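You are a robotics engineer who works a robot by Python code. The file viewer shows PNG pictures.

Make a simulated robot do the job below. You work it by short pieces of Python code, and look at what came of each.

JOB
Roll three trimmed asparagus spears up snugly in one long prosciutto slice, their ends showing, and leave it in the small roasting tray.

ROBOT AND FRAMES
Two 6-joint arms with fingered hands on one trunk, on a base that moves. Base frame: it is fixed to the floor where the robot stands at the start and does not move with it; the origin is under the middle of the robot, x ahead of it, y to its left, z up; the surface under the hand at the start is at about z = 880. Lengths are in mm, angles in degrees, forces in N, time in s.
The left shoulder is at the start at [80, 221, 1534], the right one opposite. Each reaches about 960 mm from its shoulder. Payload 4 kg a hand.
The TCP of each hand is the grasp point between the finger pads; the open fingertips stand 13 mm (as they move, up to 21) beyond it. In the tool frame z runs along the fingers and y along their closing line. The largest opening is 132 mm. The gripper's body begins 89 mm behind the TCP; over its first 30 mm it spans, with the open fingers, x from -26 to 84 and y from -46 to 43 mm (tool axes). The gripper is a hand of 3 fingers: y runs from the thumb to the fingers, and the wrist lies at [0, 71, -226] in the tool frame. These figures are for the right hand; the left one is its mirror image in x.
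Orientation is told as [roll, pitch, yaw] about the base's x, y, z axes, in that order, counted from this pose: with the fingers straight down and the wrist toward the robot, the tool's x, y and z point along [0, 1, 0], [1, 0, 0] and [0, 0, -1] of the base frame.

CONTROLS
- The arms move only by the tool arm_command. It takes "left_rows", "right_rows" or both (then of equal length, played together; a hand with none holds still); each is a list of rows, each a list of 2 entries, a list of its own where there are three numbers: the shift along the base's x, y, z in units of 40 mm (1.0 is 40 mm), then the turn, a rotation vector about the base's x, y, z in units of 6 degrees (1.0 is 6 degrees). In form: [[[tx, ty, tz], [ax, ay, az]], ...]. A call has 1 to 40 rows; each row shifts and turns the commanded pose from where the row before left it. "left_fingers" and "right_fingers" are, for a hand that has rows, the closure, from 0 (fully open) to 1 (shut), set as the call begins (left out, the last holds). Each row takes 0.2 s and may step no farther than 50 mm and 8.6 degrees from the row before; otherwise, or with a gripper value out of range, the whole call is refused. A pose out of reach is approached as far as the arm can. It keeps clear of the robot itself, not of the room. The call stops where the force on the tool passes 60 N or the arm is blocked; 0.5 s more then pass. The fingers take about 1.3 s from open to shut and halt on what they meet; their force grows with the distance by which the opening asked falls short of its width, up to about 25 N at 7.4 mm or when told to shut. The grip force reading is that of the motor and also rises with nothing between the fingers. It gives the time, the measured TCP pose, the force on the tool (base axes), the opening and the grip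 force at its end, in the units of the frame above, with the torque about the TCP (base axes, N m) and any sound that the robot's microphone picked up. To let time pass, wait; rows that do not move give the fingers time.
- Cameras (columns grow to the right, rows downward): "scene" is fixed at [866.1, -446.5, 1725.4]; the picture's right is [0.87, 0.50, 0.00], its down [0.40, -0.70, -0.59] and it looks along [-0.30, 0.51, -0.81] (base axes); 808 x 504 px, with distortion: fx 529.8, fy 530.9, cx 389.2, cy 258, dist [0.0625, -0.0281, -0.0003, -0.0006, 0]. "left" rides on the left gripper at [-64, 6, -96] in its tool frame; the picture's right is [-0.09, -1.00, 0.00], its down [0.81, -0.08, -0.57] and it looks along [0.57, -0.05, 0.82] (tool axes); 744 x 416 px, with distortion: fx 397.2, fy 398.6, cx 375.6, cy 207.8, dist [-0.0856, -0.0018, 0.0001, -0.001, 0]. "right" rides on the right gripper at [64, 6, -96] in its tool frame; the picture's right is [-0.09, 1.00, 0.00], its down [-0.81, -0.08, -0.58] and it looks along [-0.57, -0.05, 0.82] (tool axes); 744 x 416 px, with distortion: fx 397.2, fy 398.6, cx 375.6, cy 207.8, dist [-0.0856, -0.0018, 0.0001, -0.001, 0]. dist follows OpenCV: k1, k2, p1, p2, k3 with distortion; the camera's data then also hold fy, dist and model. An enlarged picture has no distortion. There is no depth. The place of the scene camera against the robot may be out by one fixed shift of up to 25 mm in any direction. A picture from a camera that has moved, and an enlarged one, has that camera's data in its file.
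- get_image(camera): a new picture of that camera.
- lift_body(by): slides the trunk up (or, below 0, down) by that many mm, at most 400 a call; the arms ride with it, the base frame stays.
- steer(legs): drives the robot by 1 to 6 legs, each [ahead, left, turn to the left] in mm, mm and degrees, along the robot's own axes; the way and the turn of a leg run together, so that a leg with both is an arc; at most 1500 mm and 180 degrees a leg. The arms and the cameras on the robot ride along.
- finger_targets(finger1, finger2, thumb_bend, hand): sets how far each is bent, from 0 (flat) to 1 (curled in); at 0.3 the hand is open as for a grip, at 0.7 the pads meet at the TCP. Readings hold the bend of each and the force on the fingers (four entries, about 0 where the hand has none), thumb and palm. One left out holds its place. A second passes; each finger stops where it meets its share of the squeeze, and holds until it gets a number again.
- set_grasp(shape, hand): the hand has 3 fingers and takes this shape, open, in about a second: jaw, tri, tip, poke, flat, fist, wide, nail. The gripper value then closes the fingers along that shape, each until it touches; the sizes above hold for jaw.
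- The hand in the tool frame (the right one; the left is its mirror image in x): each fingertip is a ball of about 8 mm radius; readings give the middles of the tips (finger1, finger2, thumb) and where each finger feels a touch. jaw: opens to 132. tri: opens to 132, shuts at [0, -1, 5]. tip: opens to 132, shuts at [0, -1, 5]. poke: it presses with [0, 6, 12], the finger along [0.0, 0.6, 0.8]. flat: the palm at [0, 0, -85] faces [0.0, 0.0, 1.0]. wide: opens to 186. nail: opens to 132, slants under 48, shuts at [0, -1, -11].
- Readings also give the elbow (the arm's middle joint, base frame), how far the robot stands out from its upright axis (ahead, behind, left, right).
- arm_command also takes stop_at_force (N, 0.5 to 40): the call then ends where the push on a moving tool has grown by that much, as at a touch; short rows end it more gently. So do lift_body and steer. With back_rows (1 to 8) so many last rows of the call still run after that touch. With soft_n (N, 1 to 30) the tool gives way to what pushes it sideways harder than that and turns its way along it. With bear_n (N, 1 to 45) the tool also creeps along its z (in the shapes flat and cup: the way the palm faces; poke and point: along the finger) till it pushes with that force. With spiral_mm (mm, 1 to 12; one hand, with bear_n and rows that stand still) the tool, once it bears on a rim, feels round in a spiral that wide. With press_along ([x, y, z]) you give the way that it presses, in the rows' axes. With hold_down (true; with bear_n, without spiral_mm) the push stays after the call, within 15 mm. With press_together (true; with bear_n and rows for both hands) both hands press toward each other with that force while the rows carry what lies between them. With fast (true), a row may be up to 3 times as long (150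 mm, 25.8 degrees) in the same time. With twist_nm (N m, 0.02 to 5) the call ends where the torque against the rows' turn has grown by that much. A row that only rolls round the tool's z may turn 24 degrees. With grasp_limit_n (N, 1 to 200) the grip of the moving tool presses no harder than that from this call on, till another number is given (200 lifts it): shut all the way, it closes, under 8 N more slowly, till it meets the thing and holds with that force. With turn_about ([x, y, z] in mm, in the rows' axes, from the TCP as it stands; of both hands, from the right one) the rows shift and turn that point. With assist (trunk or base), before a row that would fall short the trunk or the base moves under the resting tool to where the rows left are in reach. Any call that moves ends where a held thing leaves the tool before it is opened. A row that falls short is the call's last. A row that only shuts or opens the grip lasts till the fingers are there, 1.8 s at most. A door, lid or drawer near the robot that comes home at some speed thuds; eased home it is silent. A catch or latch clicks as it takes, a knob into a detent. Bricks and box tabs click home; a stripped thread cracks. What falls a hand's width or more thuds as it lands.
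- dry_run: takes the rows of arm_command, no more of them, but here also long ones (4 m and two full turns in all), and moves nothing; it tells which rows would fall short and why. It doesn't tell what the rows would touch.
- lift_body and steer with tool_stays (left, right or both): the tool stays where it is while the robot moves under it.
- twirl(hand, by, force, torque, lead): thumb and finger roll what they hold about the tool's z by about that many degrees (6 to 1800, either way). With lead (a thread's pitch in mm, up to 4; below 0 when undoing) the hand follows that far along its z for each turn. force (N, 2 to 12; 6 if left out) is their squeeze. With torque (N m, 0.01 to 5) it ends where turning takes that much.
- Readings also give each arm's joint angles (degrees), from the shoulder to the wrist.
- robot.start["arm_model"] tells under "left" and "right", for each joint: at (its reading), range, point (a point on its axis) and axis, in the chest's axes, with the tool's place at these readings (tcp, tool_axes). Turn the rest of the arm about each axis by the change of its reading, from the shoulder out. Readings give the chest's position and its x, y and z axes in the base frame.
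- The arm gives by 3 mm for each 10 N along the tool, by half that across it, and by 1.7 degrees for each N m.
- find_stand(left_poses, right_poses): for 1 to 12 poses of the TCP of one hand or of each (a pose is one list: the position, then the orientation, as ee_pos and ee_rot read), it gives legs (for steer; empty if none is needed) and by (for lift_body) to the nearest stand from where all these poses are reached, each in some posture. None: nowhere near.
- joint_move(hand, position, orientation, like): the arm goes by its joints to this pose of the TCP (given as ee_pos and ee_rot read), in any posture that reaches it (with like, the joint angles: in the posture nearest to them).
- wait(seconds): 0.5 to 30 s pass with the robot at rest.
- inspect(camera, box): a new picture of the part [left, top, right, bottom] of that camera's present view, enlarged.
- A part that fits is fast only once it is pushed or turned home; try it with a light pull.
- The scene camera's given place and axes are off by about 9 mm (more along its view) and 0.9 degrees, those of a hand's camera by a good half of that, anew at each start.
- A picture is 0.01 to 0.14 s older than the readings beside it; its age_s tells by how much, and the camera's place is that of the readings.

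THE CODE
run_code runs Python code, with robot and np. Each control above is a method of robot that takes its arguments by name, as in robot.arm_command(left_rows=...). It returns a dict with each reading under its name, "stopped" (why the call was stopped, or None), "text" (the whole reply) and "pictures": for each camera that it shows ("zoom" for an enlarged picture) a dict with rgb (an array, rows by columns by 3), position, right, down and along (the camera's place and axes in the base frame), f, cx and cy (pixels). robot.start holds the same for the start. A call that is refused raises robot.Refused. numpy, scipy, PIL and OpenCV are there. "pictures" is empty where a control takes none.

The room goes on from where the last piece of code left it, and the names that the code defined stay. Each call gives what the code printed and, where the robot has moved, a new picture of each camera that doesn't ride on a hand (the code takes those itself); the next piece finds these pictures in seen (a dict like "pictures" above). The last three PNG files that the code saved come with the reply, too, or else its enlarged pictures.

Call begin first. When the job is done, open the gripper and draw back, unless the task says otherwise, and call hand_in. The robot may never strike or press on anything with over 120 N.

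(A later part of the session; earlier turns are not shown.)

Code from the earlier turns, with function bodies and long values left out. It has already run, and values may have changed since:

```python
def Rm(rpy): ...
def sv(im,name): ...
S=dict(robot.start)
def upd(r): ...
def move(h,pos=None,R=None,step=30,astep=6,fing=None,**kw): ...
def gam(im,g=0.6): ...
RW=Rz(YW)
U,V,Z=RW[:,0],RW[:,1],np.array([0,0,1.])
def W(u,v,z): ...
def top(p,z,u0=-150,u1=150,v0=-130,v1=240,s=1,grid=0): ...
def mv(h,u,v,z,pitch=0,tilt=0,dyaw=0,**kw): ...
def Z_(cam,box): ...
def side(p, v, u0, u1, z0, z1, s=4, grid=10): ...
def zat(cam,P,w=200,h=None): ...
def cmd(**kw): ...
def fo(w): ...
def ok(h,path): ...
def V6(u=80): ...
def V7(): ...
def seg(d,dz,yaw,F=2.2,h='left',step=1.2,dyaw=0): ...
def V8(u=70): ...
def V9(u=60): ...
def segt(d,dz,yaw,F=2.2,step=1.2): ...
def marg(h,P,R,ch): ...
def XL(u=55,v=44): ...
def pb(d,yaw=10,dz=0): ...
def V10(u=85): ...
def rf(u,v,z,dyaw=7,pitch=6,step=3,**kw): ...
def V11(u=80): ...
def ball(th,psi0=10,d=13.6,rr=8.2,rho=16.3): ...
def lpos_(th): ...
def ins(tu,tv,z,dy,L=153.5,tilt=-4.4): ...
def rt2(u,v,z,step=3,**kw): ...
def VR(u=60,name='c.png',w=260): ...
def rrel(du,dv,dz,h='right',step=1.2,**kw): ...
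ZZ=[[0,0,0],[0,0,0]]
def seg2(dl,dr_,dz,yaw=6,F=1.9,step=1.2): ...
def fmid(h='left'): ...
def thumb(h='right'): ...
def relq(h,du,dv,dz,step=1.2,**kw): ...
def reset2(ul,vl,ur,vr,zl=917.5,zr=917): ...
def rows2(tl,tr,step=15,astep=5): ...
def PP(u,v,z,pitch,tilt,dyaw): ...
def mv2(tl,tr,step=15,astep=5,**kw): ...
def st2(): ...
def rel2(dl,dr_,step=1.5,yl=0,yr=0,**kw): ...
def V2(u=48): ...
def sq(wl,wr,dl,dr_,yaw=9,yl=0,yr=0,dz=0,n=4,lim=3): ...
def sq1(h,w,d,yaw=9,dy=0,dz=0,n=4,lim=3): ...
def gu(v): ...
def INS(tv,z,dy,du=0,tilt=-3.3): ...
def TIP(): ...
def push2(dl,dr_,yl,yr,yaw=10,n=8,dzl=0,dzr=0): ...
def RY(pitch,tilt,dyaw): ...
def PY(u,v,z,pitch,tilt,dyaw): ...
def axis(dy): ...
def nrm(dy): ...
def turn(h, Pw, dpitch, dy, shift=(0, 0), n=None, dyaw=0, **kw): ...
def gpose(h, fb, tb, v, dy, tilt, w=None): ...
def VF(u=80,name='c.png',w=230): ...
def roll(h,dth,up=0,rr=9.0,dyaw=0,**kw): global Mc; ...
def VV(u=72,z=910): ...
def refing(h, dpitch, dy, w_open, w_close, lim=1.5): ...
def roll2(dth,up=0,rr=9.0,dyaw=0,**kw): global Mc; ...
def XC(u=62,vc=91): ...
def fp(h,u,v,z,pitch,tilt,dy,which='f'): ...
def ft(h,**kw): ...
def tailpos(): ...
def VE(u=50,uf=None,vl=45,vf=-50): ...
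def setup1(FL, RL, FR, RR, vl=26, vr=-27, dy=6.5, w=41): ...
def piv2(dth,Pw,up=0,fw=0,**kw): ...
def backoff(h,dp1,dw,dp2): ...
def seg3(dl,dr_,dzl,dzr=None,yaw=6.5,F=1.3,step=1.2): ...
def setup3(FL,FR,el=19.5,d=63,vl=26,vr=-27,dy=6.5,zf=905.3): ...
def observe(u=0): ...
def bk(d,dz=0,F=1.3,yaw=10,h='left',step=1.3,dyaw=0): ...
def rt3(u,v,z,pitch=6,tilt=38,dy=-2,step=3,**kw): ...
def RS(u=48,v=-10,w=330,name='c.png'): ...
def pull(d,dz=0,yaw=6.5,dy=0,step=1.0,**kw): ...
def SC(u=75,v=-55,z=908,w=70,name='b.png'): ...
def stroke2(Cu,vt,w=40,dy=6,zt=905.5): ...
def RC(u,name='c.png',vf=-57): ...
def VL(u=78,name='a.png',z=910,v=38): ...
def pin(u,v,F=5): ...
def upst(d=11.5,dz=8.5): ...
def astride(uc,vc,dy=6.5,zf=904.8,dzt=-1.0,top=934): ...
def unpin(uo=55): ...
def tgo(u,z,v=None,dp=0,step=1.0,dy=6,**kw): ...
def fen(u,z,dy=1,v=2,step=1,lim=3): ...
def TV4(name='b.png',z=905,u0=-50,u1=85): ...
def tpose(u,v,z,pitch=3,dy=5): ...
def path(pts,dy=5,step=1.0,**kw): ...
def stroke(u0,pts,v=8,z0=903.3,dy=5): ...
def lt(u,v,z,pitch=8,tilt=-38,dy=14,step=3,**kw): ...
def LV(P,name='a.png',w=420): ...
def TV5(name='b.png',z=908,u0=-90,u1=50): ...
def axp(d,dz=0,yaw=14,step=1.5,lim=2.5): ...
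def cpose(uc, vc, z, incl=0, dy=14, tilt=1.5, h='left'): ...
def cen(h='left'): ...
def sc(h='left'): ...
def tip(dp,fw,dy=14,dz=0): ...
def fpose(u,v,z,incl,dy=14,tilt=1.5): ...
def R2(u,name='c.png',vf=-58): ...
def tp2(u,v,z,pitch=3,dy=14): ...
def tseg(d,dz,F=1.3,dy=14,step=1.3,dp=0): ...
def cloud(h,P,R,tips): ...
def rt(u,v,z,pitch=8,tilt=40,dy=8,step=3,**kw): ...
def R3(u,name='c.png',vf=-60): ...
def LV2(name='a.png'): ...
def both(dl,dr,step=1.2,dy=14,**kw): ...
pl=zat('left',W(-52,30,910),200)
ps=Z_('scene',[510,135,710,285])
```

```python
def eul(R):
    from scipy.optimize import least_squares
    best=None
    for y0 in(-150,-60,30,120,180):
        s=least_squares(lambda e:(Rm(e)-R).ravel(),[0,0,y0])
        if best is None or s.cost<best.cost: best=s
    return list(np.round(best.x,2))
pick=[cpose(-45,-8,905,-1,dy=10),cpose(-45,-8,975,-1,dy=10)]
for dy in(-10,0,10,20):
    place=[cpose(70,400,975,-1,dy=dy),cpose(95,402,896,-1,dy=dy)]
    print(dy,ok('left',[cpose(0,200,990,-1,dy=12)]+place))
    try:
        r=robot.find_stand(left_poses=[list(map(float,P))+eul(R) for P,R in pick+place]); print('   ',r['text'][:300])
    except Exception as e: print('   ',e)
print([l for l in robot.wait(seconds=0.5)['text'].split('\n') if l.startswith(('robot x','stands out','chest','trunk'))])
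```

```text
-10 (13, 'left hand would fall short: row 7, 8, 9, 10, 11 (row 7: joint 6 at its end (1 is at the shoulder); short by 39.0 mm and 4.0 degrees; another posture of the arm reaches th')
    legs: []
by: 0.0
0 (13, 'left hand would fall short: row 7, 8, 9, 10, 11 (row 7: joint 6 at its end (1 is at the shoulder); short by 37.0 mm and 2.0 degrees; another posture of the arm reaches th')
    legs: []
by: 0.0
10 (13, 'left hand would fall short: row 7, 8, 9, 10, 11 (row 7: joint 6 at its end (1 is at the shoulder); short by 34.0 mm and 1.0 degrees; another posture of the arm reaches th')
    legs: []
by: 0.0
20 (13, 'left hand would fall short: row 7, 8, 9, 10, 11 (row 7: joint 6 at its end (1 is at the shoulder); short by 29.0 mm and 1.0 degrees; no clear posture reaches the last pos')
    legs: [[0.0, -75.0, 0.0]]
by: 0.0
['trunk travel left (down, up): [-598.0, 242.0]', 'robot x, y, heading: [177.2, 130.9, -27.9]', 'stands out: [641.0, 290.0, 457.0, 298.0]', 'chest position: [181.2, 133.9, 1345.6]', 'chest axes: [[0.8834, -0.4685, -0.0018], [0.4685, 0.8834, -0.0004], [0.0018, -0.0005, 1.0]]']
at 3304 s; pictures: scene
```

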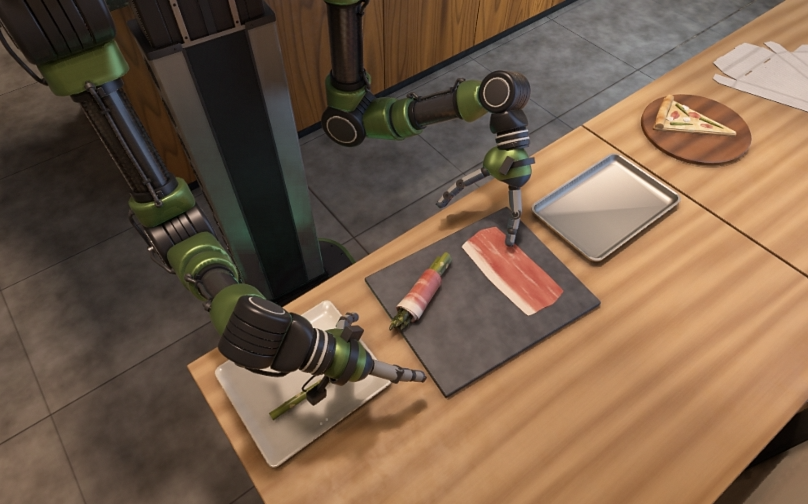

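```python
ry=np.array([0.4685,0.8834,0]); print('robot y in work frame',(ry@RW).round(3))
def sh(ps,s): return [(P-ry*s,R) for P,R in ps]
start=[cpose(-30,60,985,-1,dy=12)]
for s in(0,120,200,280,360,440):
    a=ok('left',start+sh([cpose(-45,-8,975,-1,dy=10),cpose(-45,-8,905,-1,dy=10)],s))[1][:40]
    res=[ok('left',start+sh([cpose(60,398,965,-1,dy=dy),cpose(105,405,896,-1,dy=dy)],s))[1][:22] for dy in(-10,0,10)]
    print(s,'pick:',a,'| place:',res)
print(S['left_joints'] if 'left_joints' in S else [k for k in S if 'joint' in k])
```

```text
robot y in work frame [0.3 1.  0. ]
0 pick: every row is in reach | place: ['left hand would fall s', 'left hand would fall s', 'left hand would fall s']
120 pick: every row is in reach | place: ['left hand would fall s', 'left hand would fall s', 'left hand would fall s']
200 pick: every row is in reach | place: ['left hand would fall s', 'left hand would fall s', 'left hand would fall s']
280 pick: left hand would fall short: row 13, 14,  | place: ['left hand would fall s', 'every row is in reach', 'every row is in reach']
360 pick: left hand would fall short: row 13, 14,  | place: ['every row is in reach', 'every row is in reach', 'every row is in reach']
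440 pick: left hand would fall short: row 14, 15,  | place: ['every row is in reach', 'every row is in reach', 'every row is in reach']
['left_joint angles', 'right_joint angles', "right joints allow a turn about the tool's z of", "left joints allow a turn about the tool's z of"]
at 3304 s; pictures: scene
```

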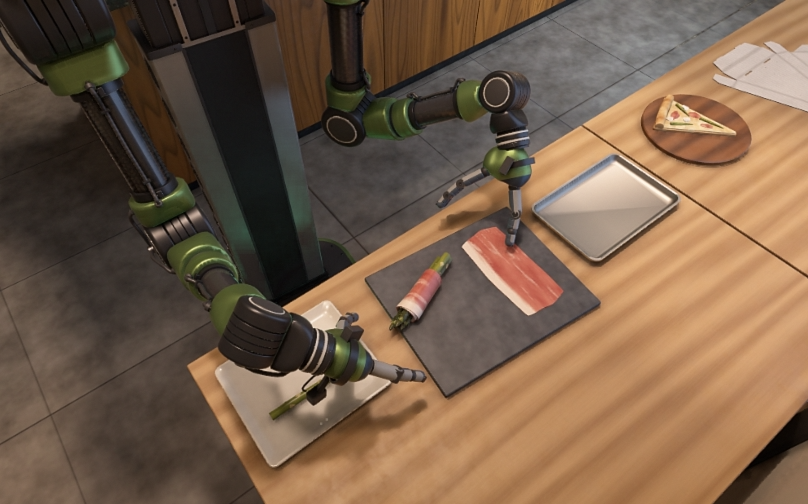

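```python
mv('left',-65,165,978,0,-42,14,fing=fo(54))
mv('left',-45,45,978,0,-10,11); cmd(left_rows=[ZZ]*2)
move('left',*cpose(-45,-8,945,-0.5,dy=10),step=8,astep=4)
move('left',*cpose(-45,-8,912,-0.5,dy=10),step=3,astep=3,stop_at_force=2.5); sc()
R2(-35,vf=-66); TV5(u0=-100,u1=40); LV2()
```

```text
c [-47.4  -9.6 912.7] incl -0.6 yaw 10.2 d 71.2 z [913.2 913.1 912.4] F [-0.7  0.5  0.5] ff [0.0, 0.1, 0.0]
at 3312 s; pictures: scene, c.png, b.png, a.png
```

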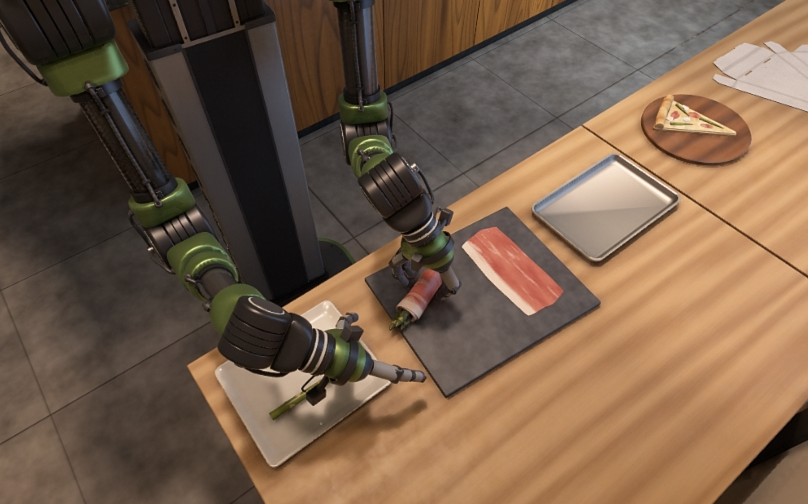

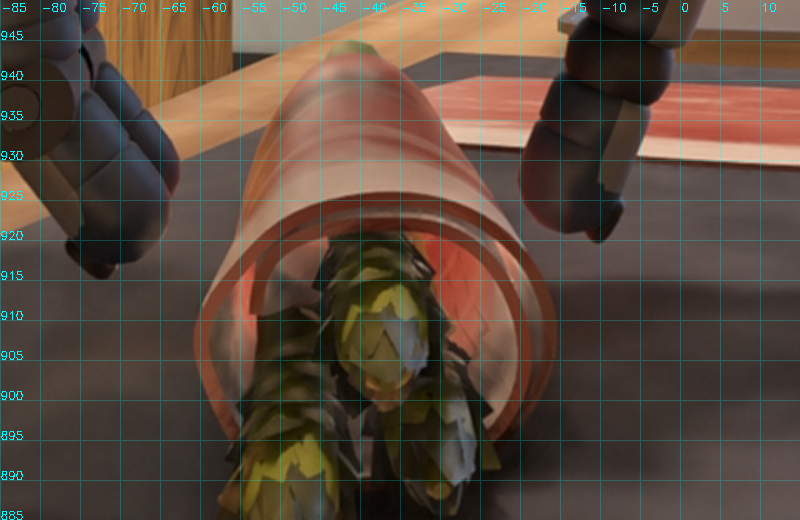

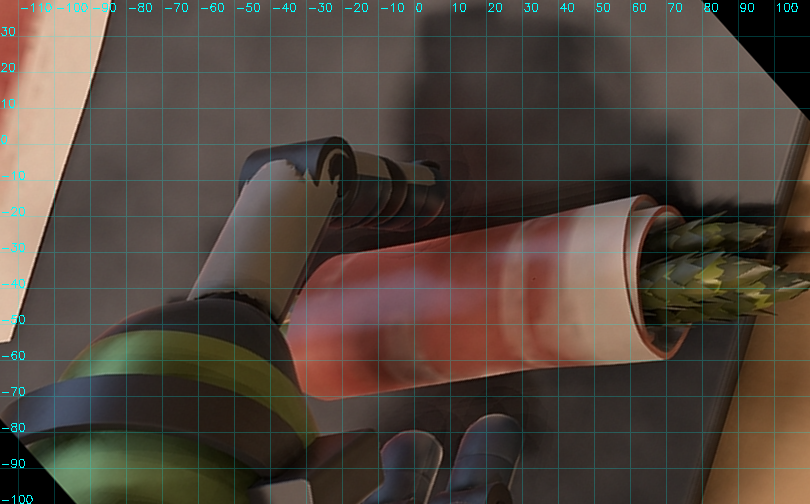

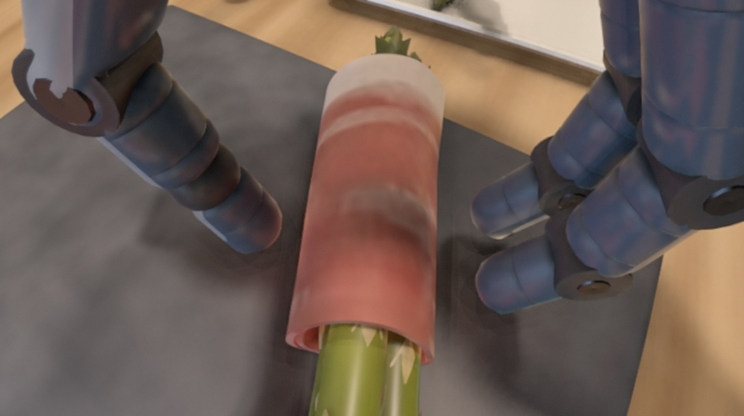

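```python
c=cen()[0]; relq('left',-44.8-c[0],-8.5-c[1],907-c[2],1.5,stop_at_force=2.5)
c=cen()[0]; relq('left',-44.8-c[0],0,904.4-c[2],0.8,stop_at_force=2.5); sc()
sq1('left',38,0,n=7,lim=3.5); sq1('left',15,0,n=9,lim=3.5); sc(); print(S['left_width'],S['left_finger_force'])
R2(-35,'a.png',vf=-66)
relq('left',0,0,7,1.0); sc(); print(S['left_width'],S['left_finger_force'])
R2(-35,'c.png',vf=-66); LV2('b.png')
```

```text
c [-43.8  -7.3 904.8] incl -0.6 yaw 10.2 d 71.2 z [905.3 905.2 904.5] F [ 0.2  0.2 -0.1] ff [0.0, 0.1, 0.0]
c [-44.5  -8.7 906.1] incl 1.2 yaw 11.1 d 47.7 z [905.7 905.6 906.6] F [-0.5 -0.2  3. ] ff [0.1, 0.1, 0.0]
28.0 3.8
c [-44.8  -7.9 912.1] incl 0.5 yaw 10.2 d 43.0 z [912.5 911.3 912.3] F [-0.3 -1.   0.1] ff [0.1, 0.0, 0.0]
26.7 3.7
at 3321 s; pictures: scene, a.png, c.png, b.png
```

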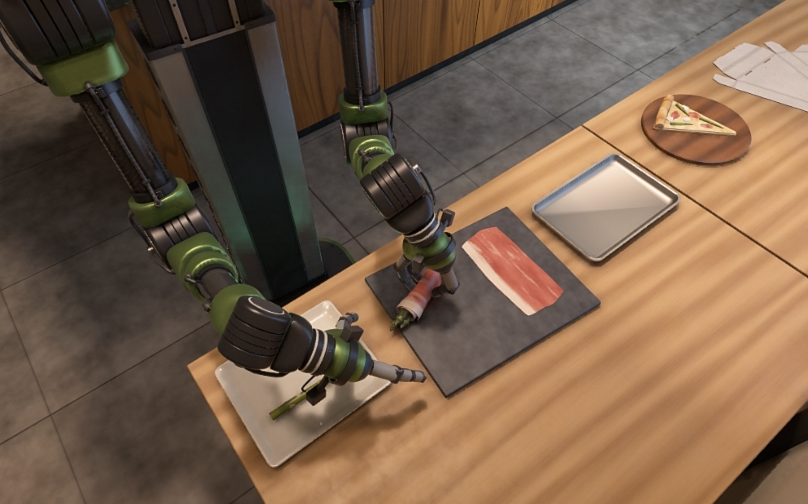

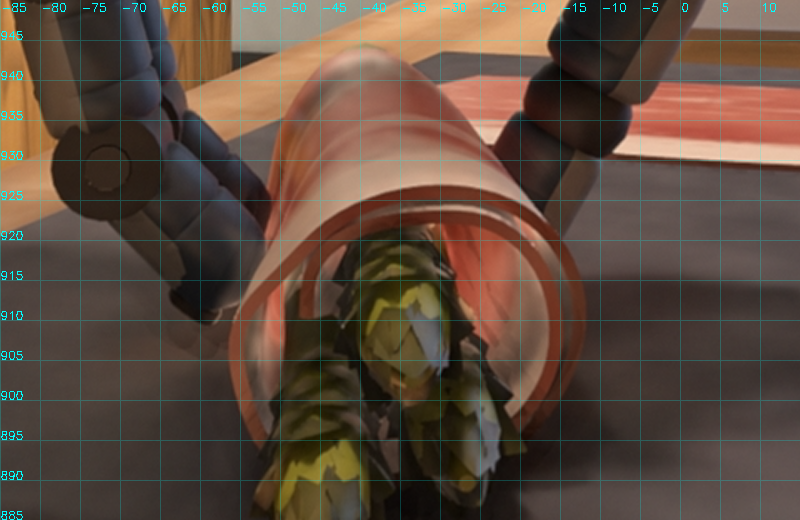

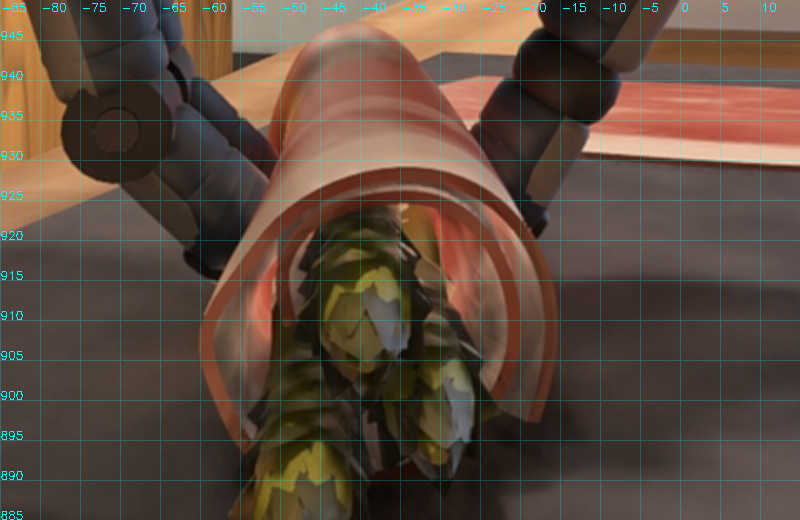

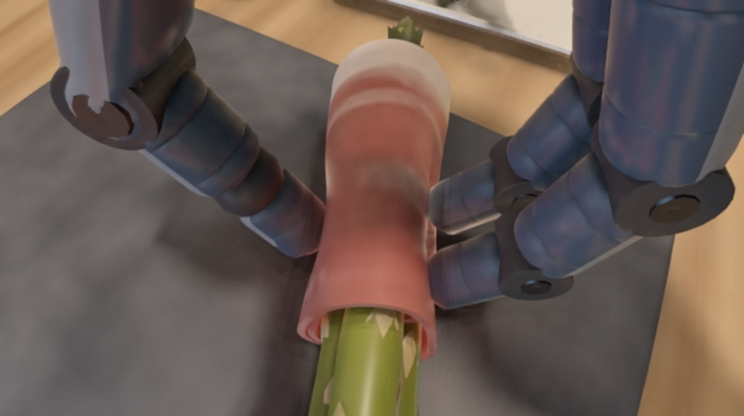

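```python
relq('left',0,0,7,1.0); sc(); print(S['left_width'],S['left_finger_force'])
R2(-35,'a.png',vf=-66)
upd(robot.wait(seconds=3)); sc(); print(S['left_width'],S['left_finger_force'])
R2(-35,'c.png',vf=-66); TV5('b.png',u0=-100,u1=40)
```

```text
c [-44.8  -9.2 918.2] incl 1.6 yaw 8.7 d 41.1 z [918.1 917.1 918.8] F [-0.6  0.6 -0.6] ff [0.0, 0.1, 0.1]
25.5 3.2
c [-44.8  -8.6 918.4] incl 0.5 yaw 10.2 d 39.8 z [918.5 918.1 918.6] F [-0.3 -0.3 -0.8] ff [0.1, 0.0, 0.0]
25.2 3.3
at 3326 s; pictures: scene, a.png, c.png, b.png
```

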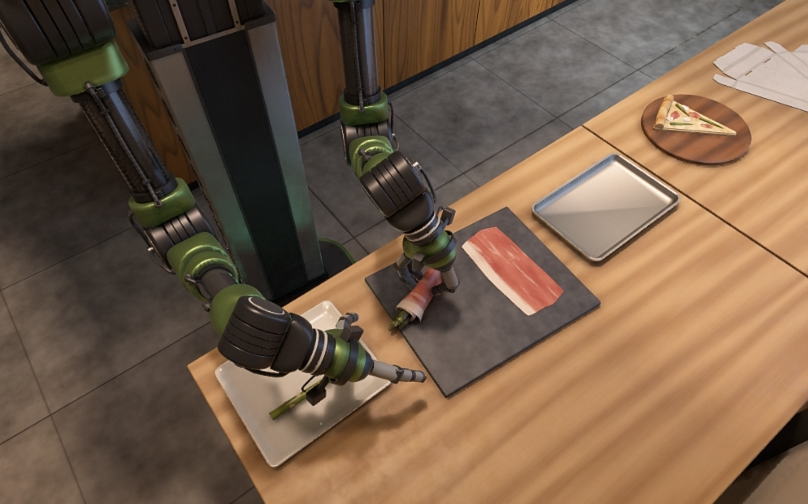

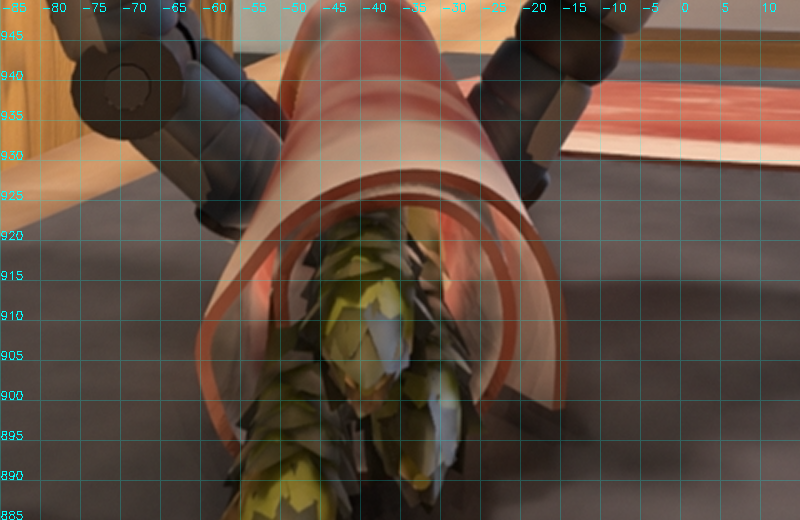

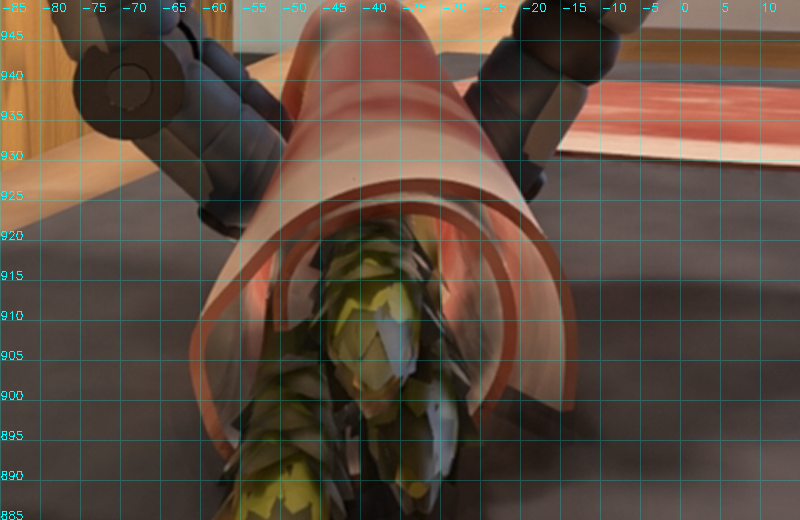

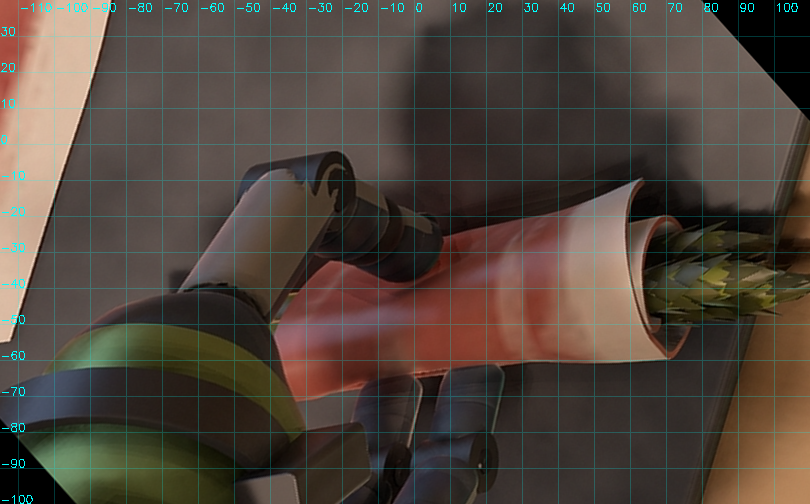

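```python
path([(3,-5)],dy=10); R2(-33,'a.png',vf=-66)
path([(9,-6)],dy=10,stop_at_force=3); sc(); R2(-28,'b.png',vf=-66)
path([(5,-2)],dy=10,stop_at_force=3); sc(); R2(-25,'c.png',vf=-66)
```

```text
left thumb [-21.6  -4.5 916.5] fing [-60.8 -11.5 917. ] w 24.9 gf 3.8 F [-1.  -0.1  0.5] ff [0.0, 0.0, 0.0]
NOTE: ["stopped in row 6 (left hand): the force on the tool changed by as much as was asked; the commanded pose now lies on the row's line, as far along as the tool got"]
left thumb [-21.   -5.4 915.2] fing [-59.4 -12.  915.6] w 25.2 gf 3.0 F [ 0.3 -1.1  2.5] ff [0.0, 0.1, 0.0]
c [-40.2  -8.7 915.4] incl -0.5 yaw 9.8 d 39.0 z [915.7 915.5 915.2] F [ 0.3 -1.1  2.5] ff [0.0, 0.1, 0.0]
NOTE: ["stopped in row 6 (left hand): the force on the tool changed by as much as was asked; the commanded pose now lies on the row's line, as far along as the tool got"]
left thumb [-18.8  -4.8 915.6] fing [-58.  -11.2 915.2] w 25.2 gf 3.2 F [-0.9 -0.6  3.6] ff [0.0, 0.0, 0.0]
c [-38.4  -8.  915.4] incl 0.7 yaw 9.4 d 39.7 z [915.3 915.  915.6] F [-0.9 -0.6  3.6] ff [0.0, 0.0, 0.0]
at 3331 s; pictures: scene, a.png, b.png, c.png
```

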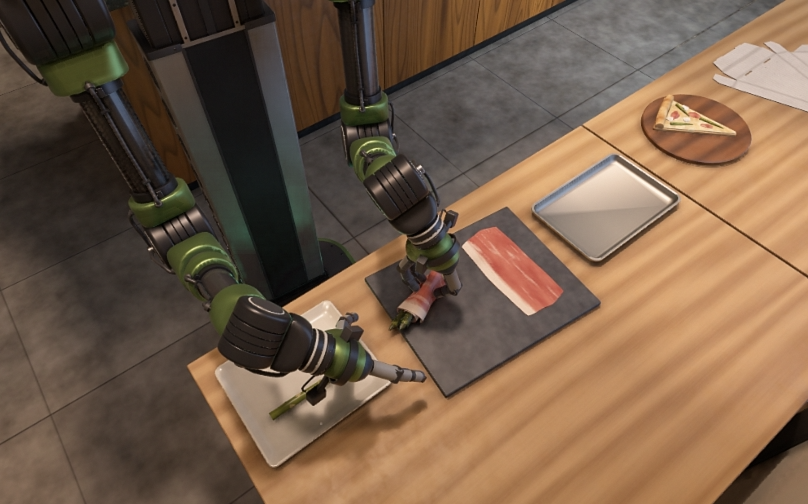

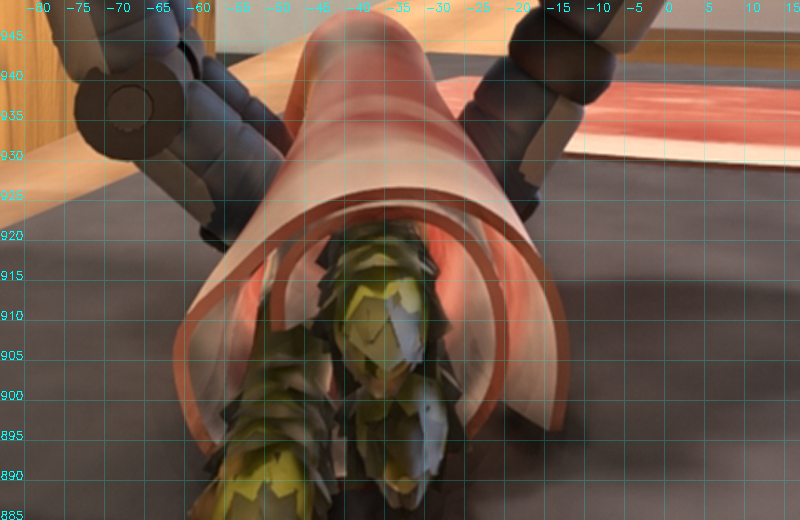

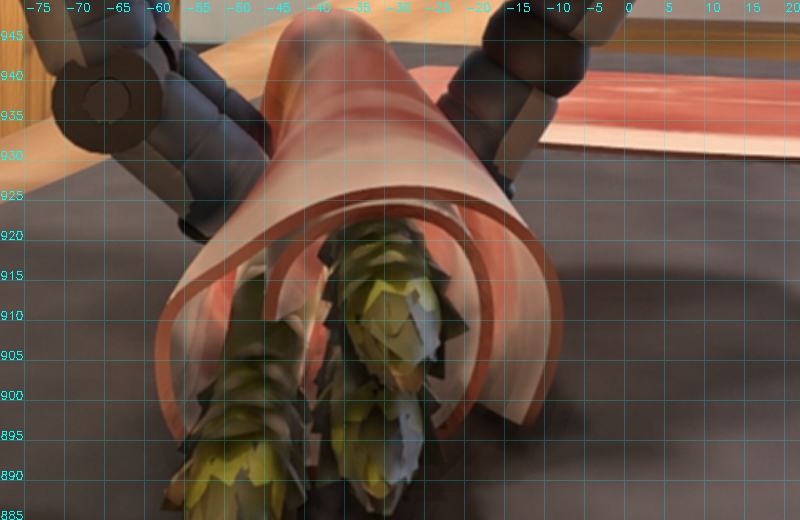

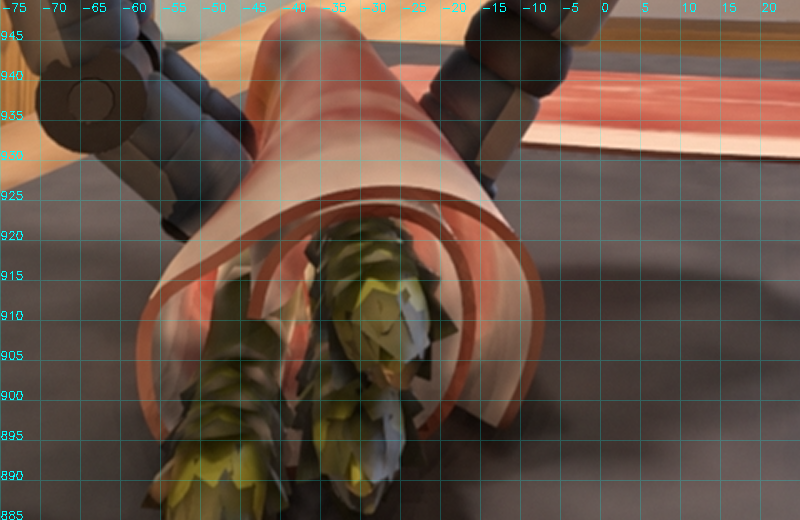

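```python
path([(-6,0.8)],dy=10); sc(); R2(-33,'a.png',vf=-66); TV5('b.png',u0=-100,u1=40); LV2('c.png')
```

```text
left thumb [-25.9  -4.7 914.5] fing [-63.5 -10.9 913.9] w 25.2 gf 3.8 F [0.9 0.5 1.6] ff [0.0, 0.1, 0.1]
c [-44.7  -7.8 914.2] incl 0.9 yaw 9.4 d 38.1 z [914.1 913.8 914.5] F [0.9 0.5 1.6] ff [0.0, 0.1, 0.1]
at 3333 s; pictures: scene, a.png, b.png, c.png
```

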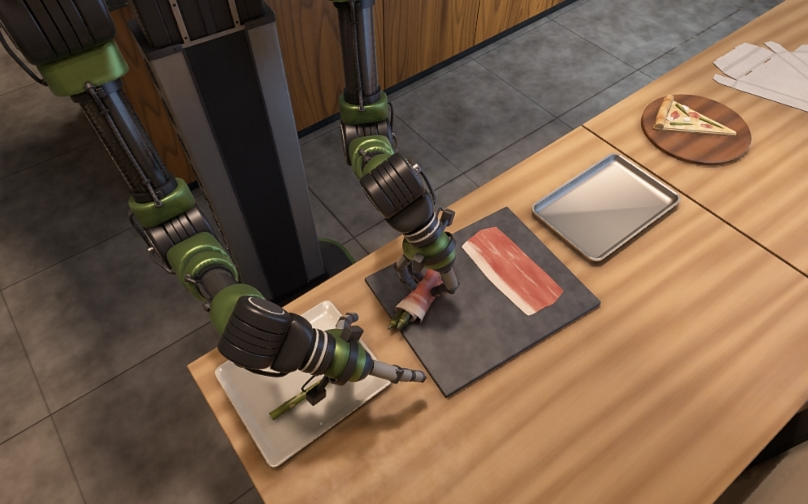

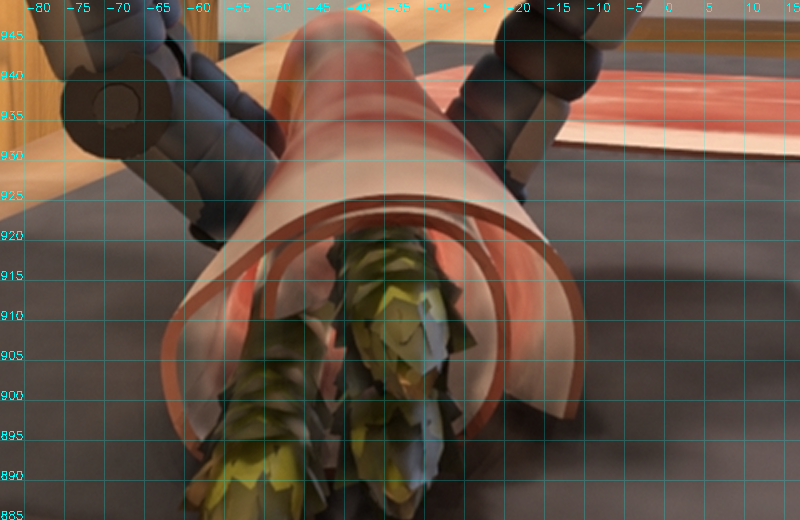

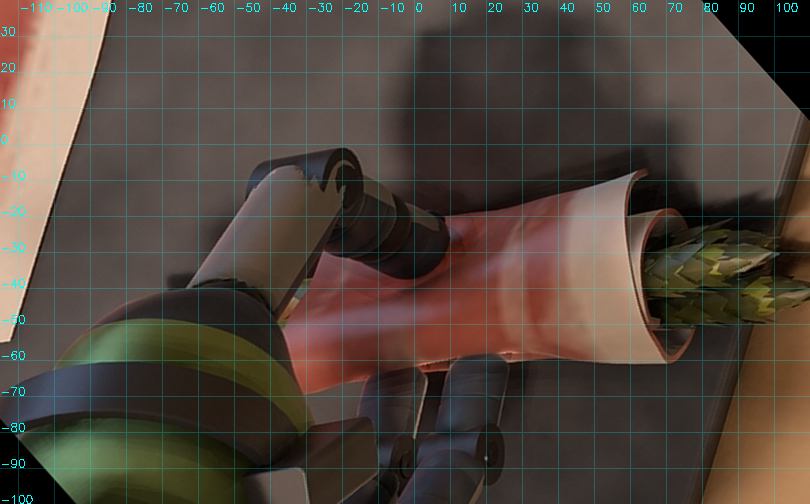

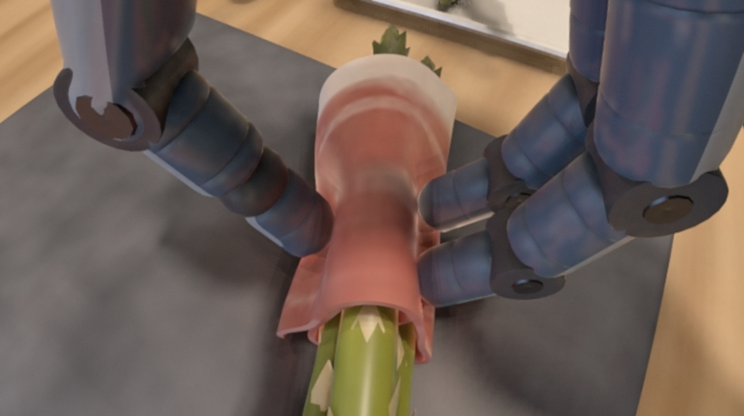

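```python
sq1('left',None,-1.5,yaw=10,dy=-3,dz=0.3,n=4); sc(); R2(-35,'a.png',vf=-66)
sq1('left',30,0,n=5,lim=3.5); sq1('left',40,0,n=5,lim=3.5); sq1('left',56,0,n=6,lim=3.5); sc()
R2(-35,'c.png',vf=-66); TV5('b.png',u0=-100,u1=40)
```

```text
c [-46.8  -8.6 915.7] incl 1.2 yaw 6.7 d 38.7 z [915.3 915.4 916.1] F [ 1.3  0.3 -0.4] ff [0.0, 0.0, 0.0]
c [-46.9  -9.  914.8] incl -0.8 yaw 6.9 d 72.4 z [915.9 914.7 914.3] F [-0.   0.1  0.6] ff [0.0, 0.1, 0.0]
at 3340 s; pictures: scene, a.png, c.png, b.png
```

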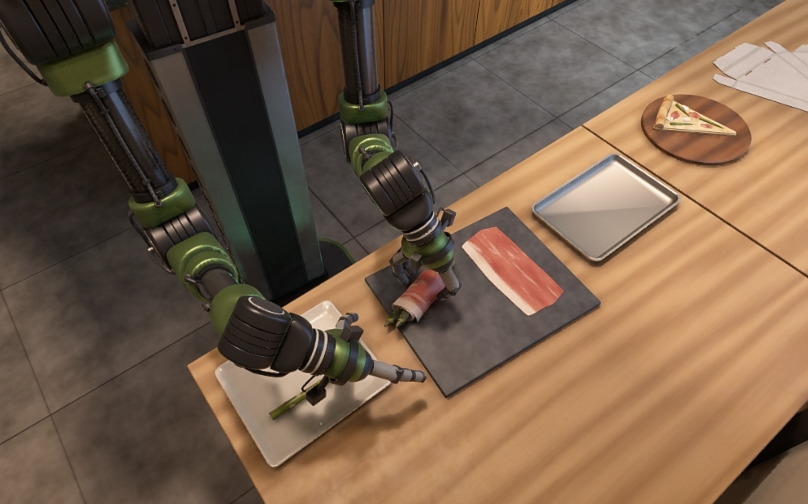

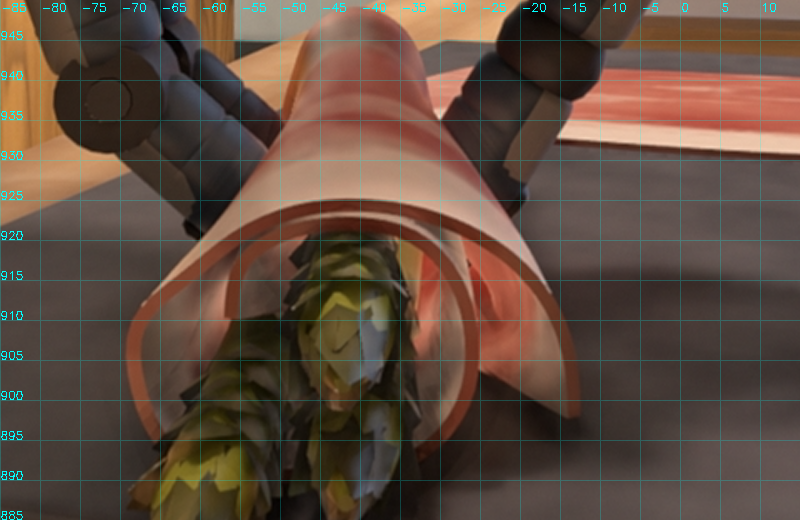

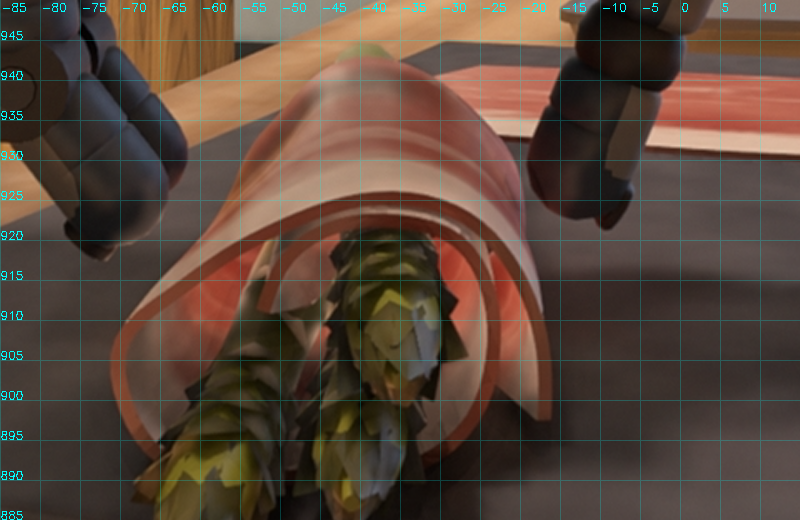

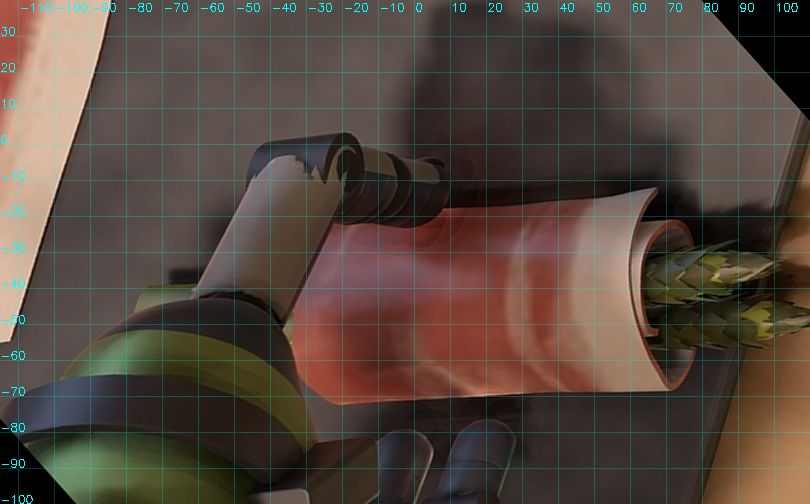

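```python
relq('left',0,0,32,4)
mv('left',-45,60,978,0,-15,12,fing=0); mv('left',-55,165,978,0,-42,12); mv('left',-55,165,932,0,-42,12)
TV5('b.png',u0=-100,u1=40)
pl=zat('left',W(-48,30,910),240); sv(gam(side(pl,18,-90,-5,885,938,s=9,grid=5),0.8),'a.png')
pl=zat('left',W(-50,60,910),300); sv(gam(side(pl,72,-90,-5,885,938,s=9,grid=5),0.8),'c.png')
```

```text
at 3345 s; pictures: scene, b.png, a.png, c.png
```

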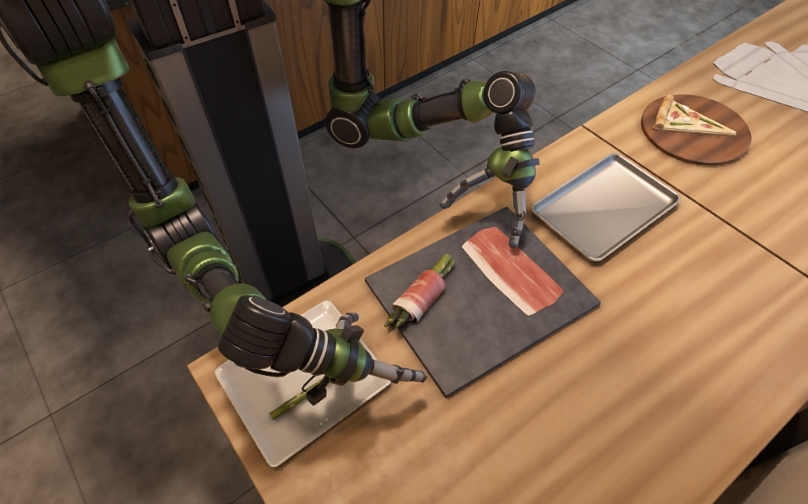

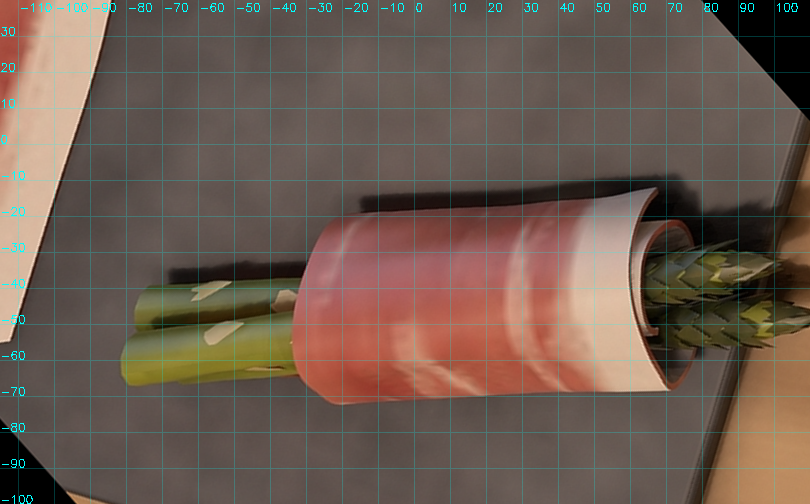

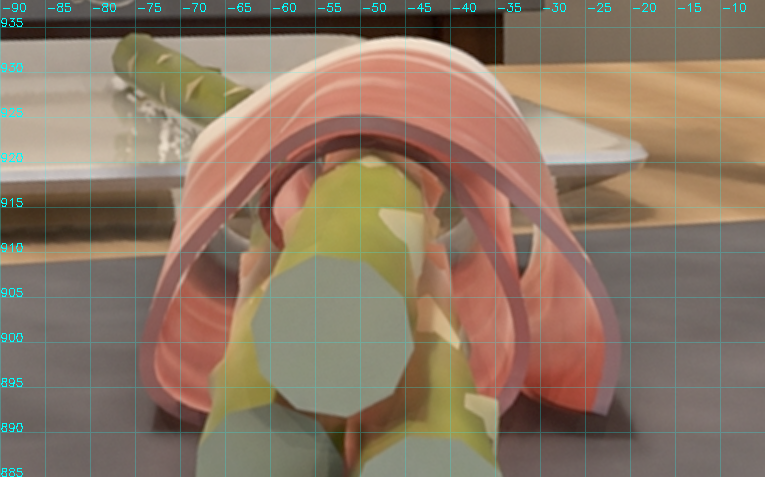

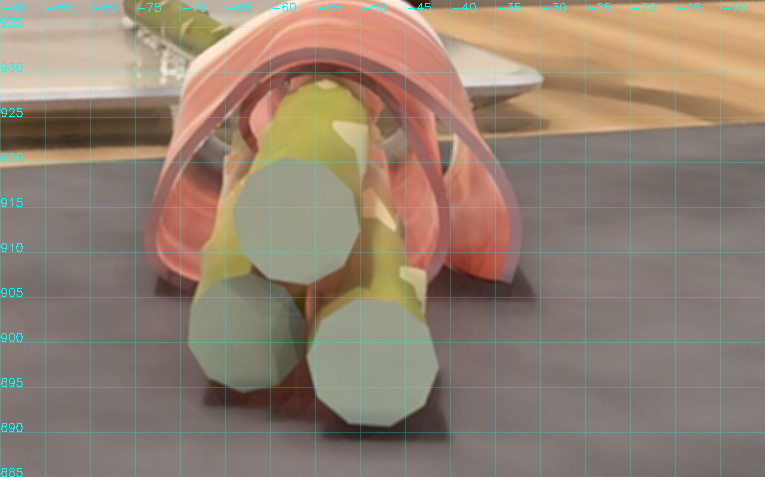

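```python
mv('left',-55,165,978,0,-42,12,fing=fo(85),grasp_limit_n=8); mv('left',-40,40,978,0,-10,6); cmd(left_rows=[ZZ]*2)
move('left',*fpose(-84,-27,940,-4,dy=4),step=8,astep=4)
move('left',*fpose(-84,-27,912,-4,dy=4),step=4,astep=3,stop_at_force=2.5)
move('left',*fpose(-82,-27,905,-4,dy=4),step=1.5,astep=3,stop_at_force=2.5); sc(); print(fmid('left').round(1))
def fto(u,z,dy=4,step=1.2,lim=2.5):
    f=fmid('left'); d=nrm(dy)*(u-f[0])+Z*(z-f[2]); n=max(2,int(np.ceil(np.linalg.norm(d)/step)))
    cmd(left_rows=[[list(d/n/40),[0,0,0]]]*n,stop_at_force=lim); print('f',fmid('left').round(1),'t',thumb('left').round(1),'F',(np.array(S['left_ft_force'])@RW).round(1))
fto(-74,905); R2(-42,'a.png',vf=-68)
fto(-69,913); R2(-42,'c.png',vf=-68); TV5('b.png',u0=-100,u1=40)
```

```text
NOTE: ["stopped in row 5 (left hand): the force on the tool changed by as much as was asked; the commanded pose now lies on the row's line, as far along as the tool got"]
c [-31.8 -22.9 904.6] incl -3.7 yaw 4.3 d 103.8 z [907.9 908.  901.3] F [-0.4 -0.2  0.4] ff [0.2, 0.0, 0.2]
[-83.4 -26.8 908. ]
NOTE: ["stopped in row 6 (left hand): the force on the tool changed by as much as was asked; the commanded pose now lies on the row's line, as far along as the tool got"]
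f [-81.2 -26.6 908.8] t [ 22.  -18.7 902.3] F [-0.9  0.4  1.4]
f [-68.5 -27.3 912.9] t [ 34.8 -19.7 905.8] F [0.7 1.1 0.5]
at 3359 s; pictures: scene, a.png, c.png, b.png
```

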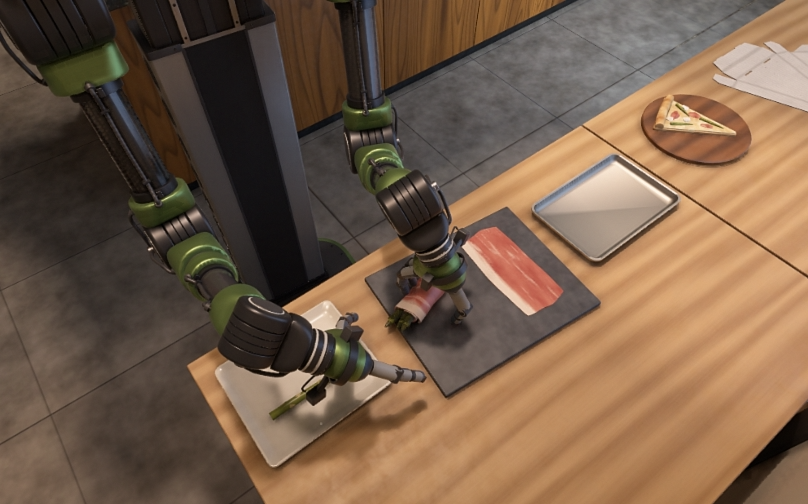

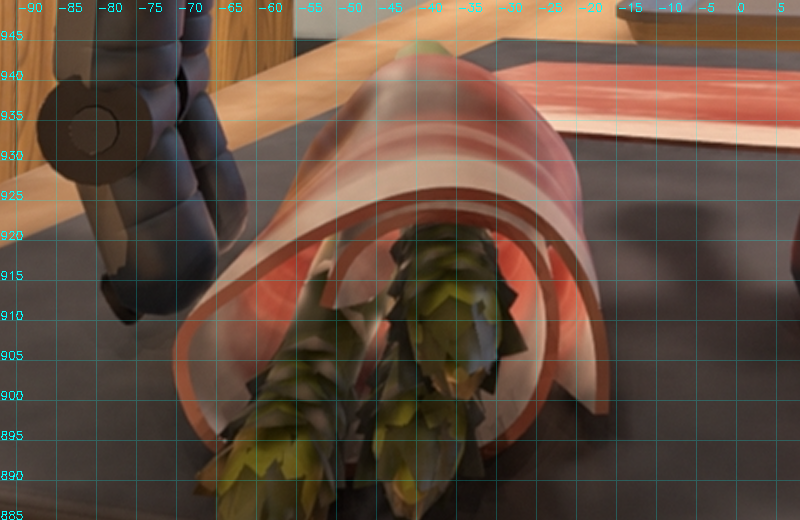

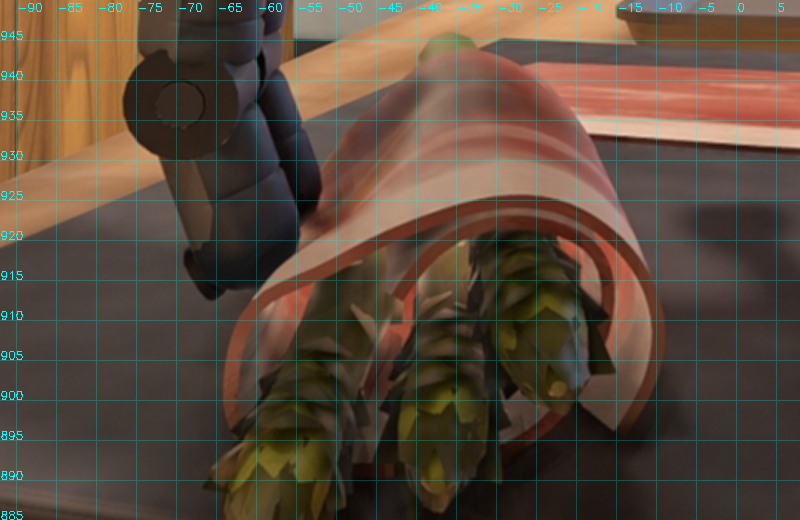

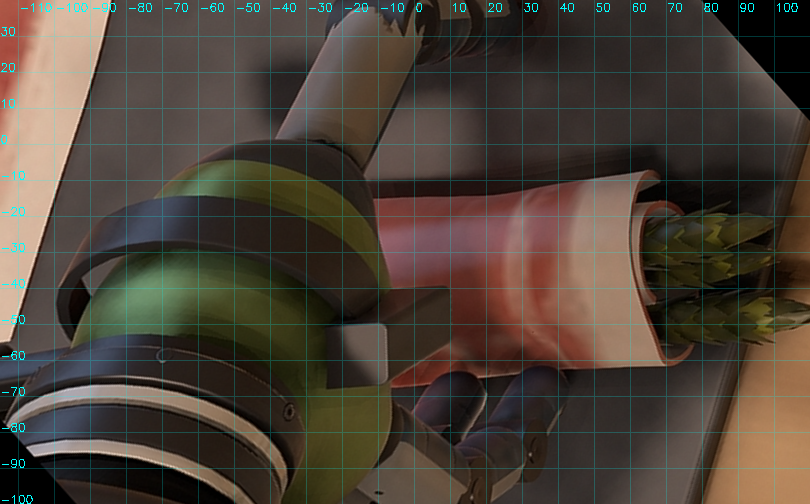

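```python
fto(-80,911,lim=3)
turn('left',fmid('left'),-10,4); sc()
f=fmid('left'); relq('left',0,-44-f[1],0,2.5,stop_at_force=2.5)
sq1('left',56,-14,yaw=4,dz=-2,n=8,lim=4); sc(); print(fmid('left').round(1),thumb('left').round(1))
R2(-42,'a.png',vf=-68); TV5('b.png',u0=-100,u1=40)
```

```text
f [-79.5 -27.3 909.5] t [ 23.7 -19.5 902.8] F [-0.2 -0.4  0.5]
c [-29.  -23.4 917. ] incl 6.1 yaw 4.3 d 103.8 z [911.4 911.5 922.5] F [-0.3 -0.3  0.5] ff [0.0, 0.1, 0.0]
c [-41.8 -41.5 914.8] incl 5.9 yaw 4.1 d 73.4 z [911.5 910.4 918.6] F [ 0.4 -0.4 -0.5] ff [0.0, 0.0, 0.0]
[-78.2 -44.1 911. ] [ -5.4 -38.9 918.6]
at 3367 s; pictures: scene, a.png, b.png
```

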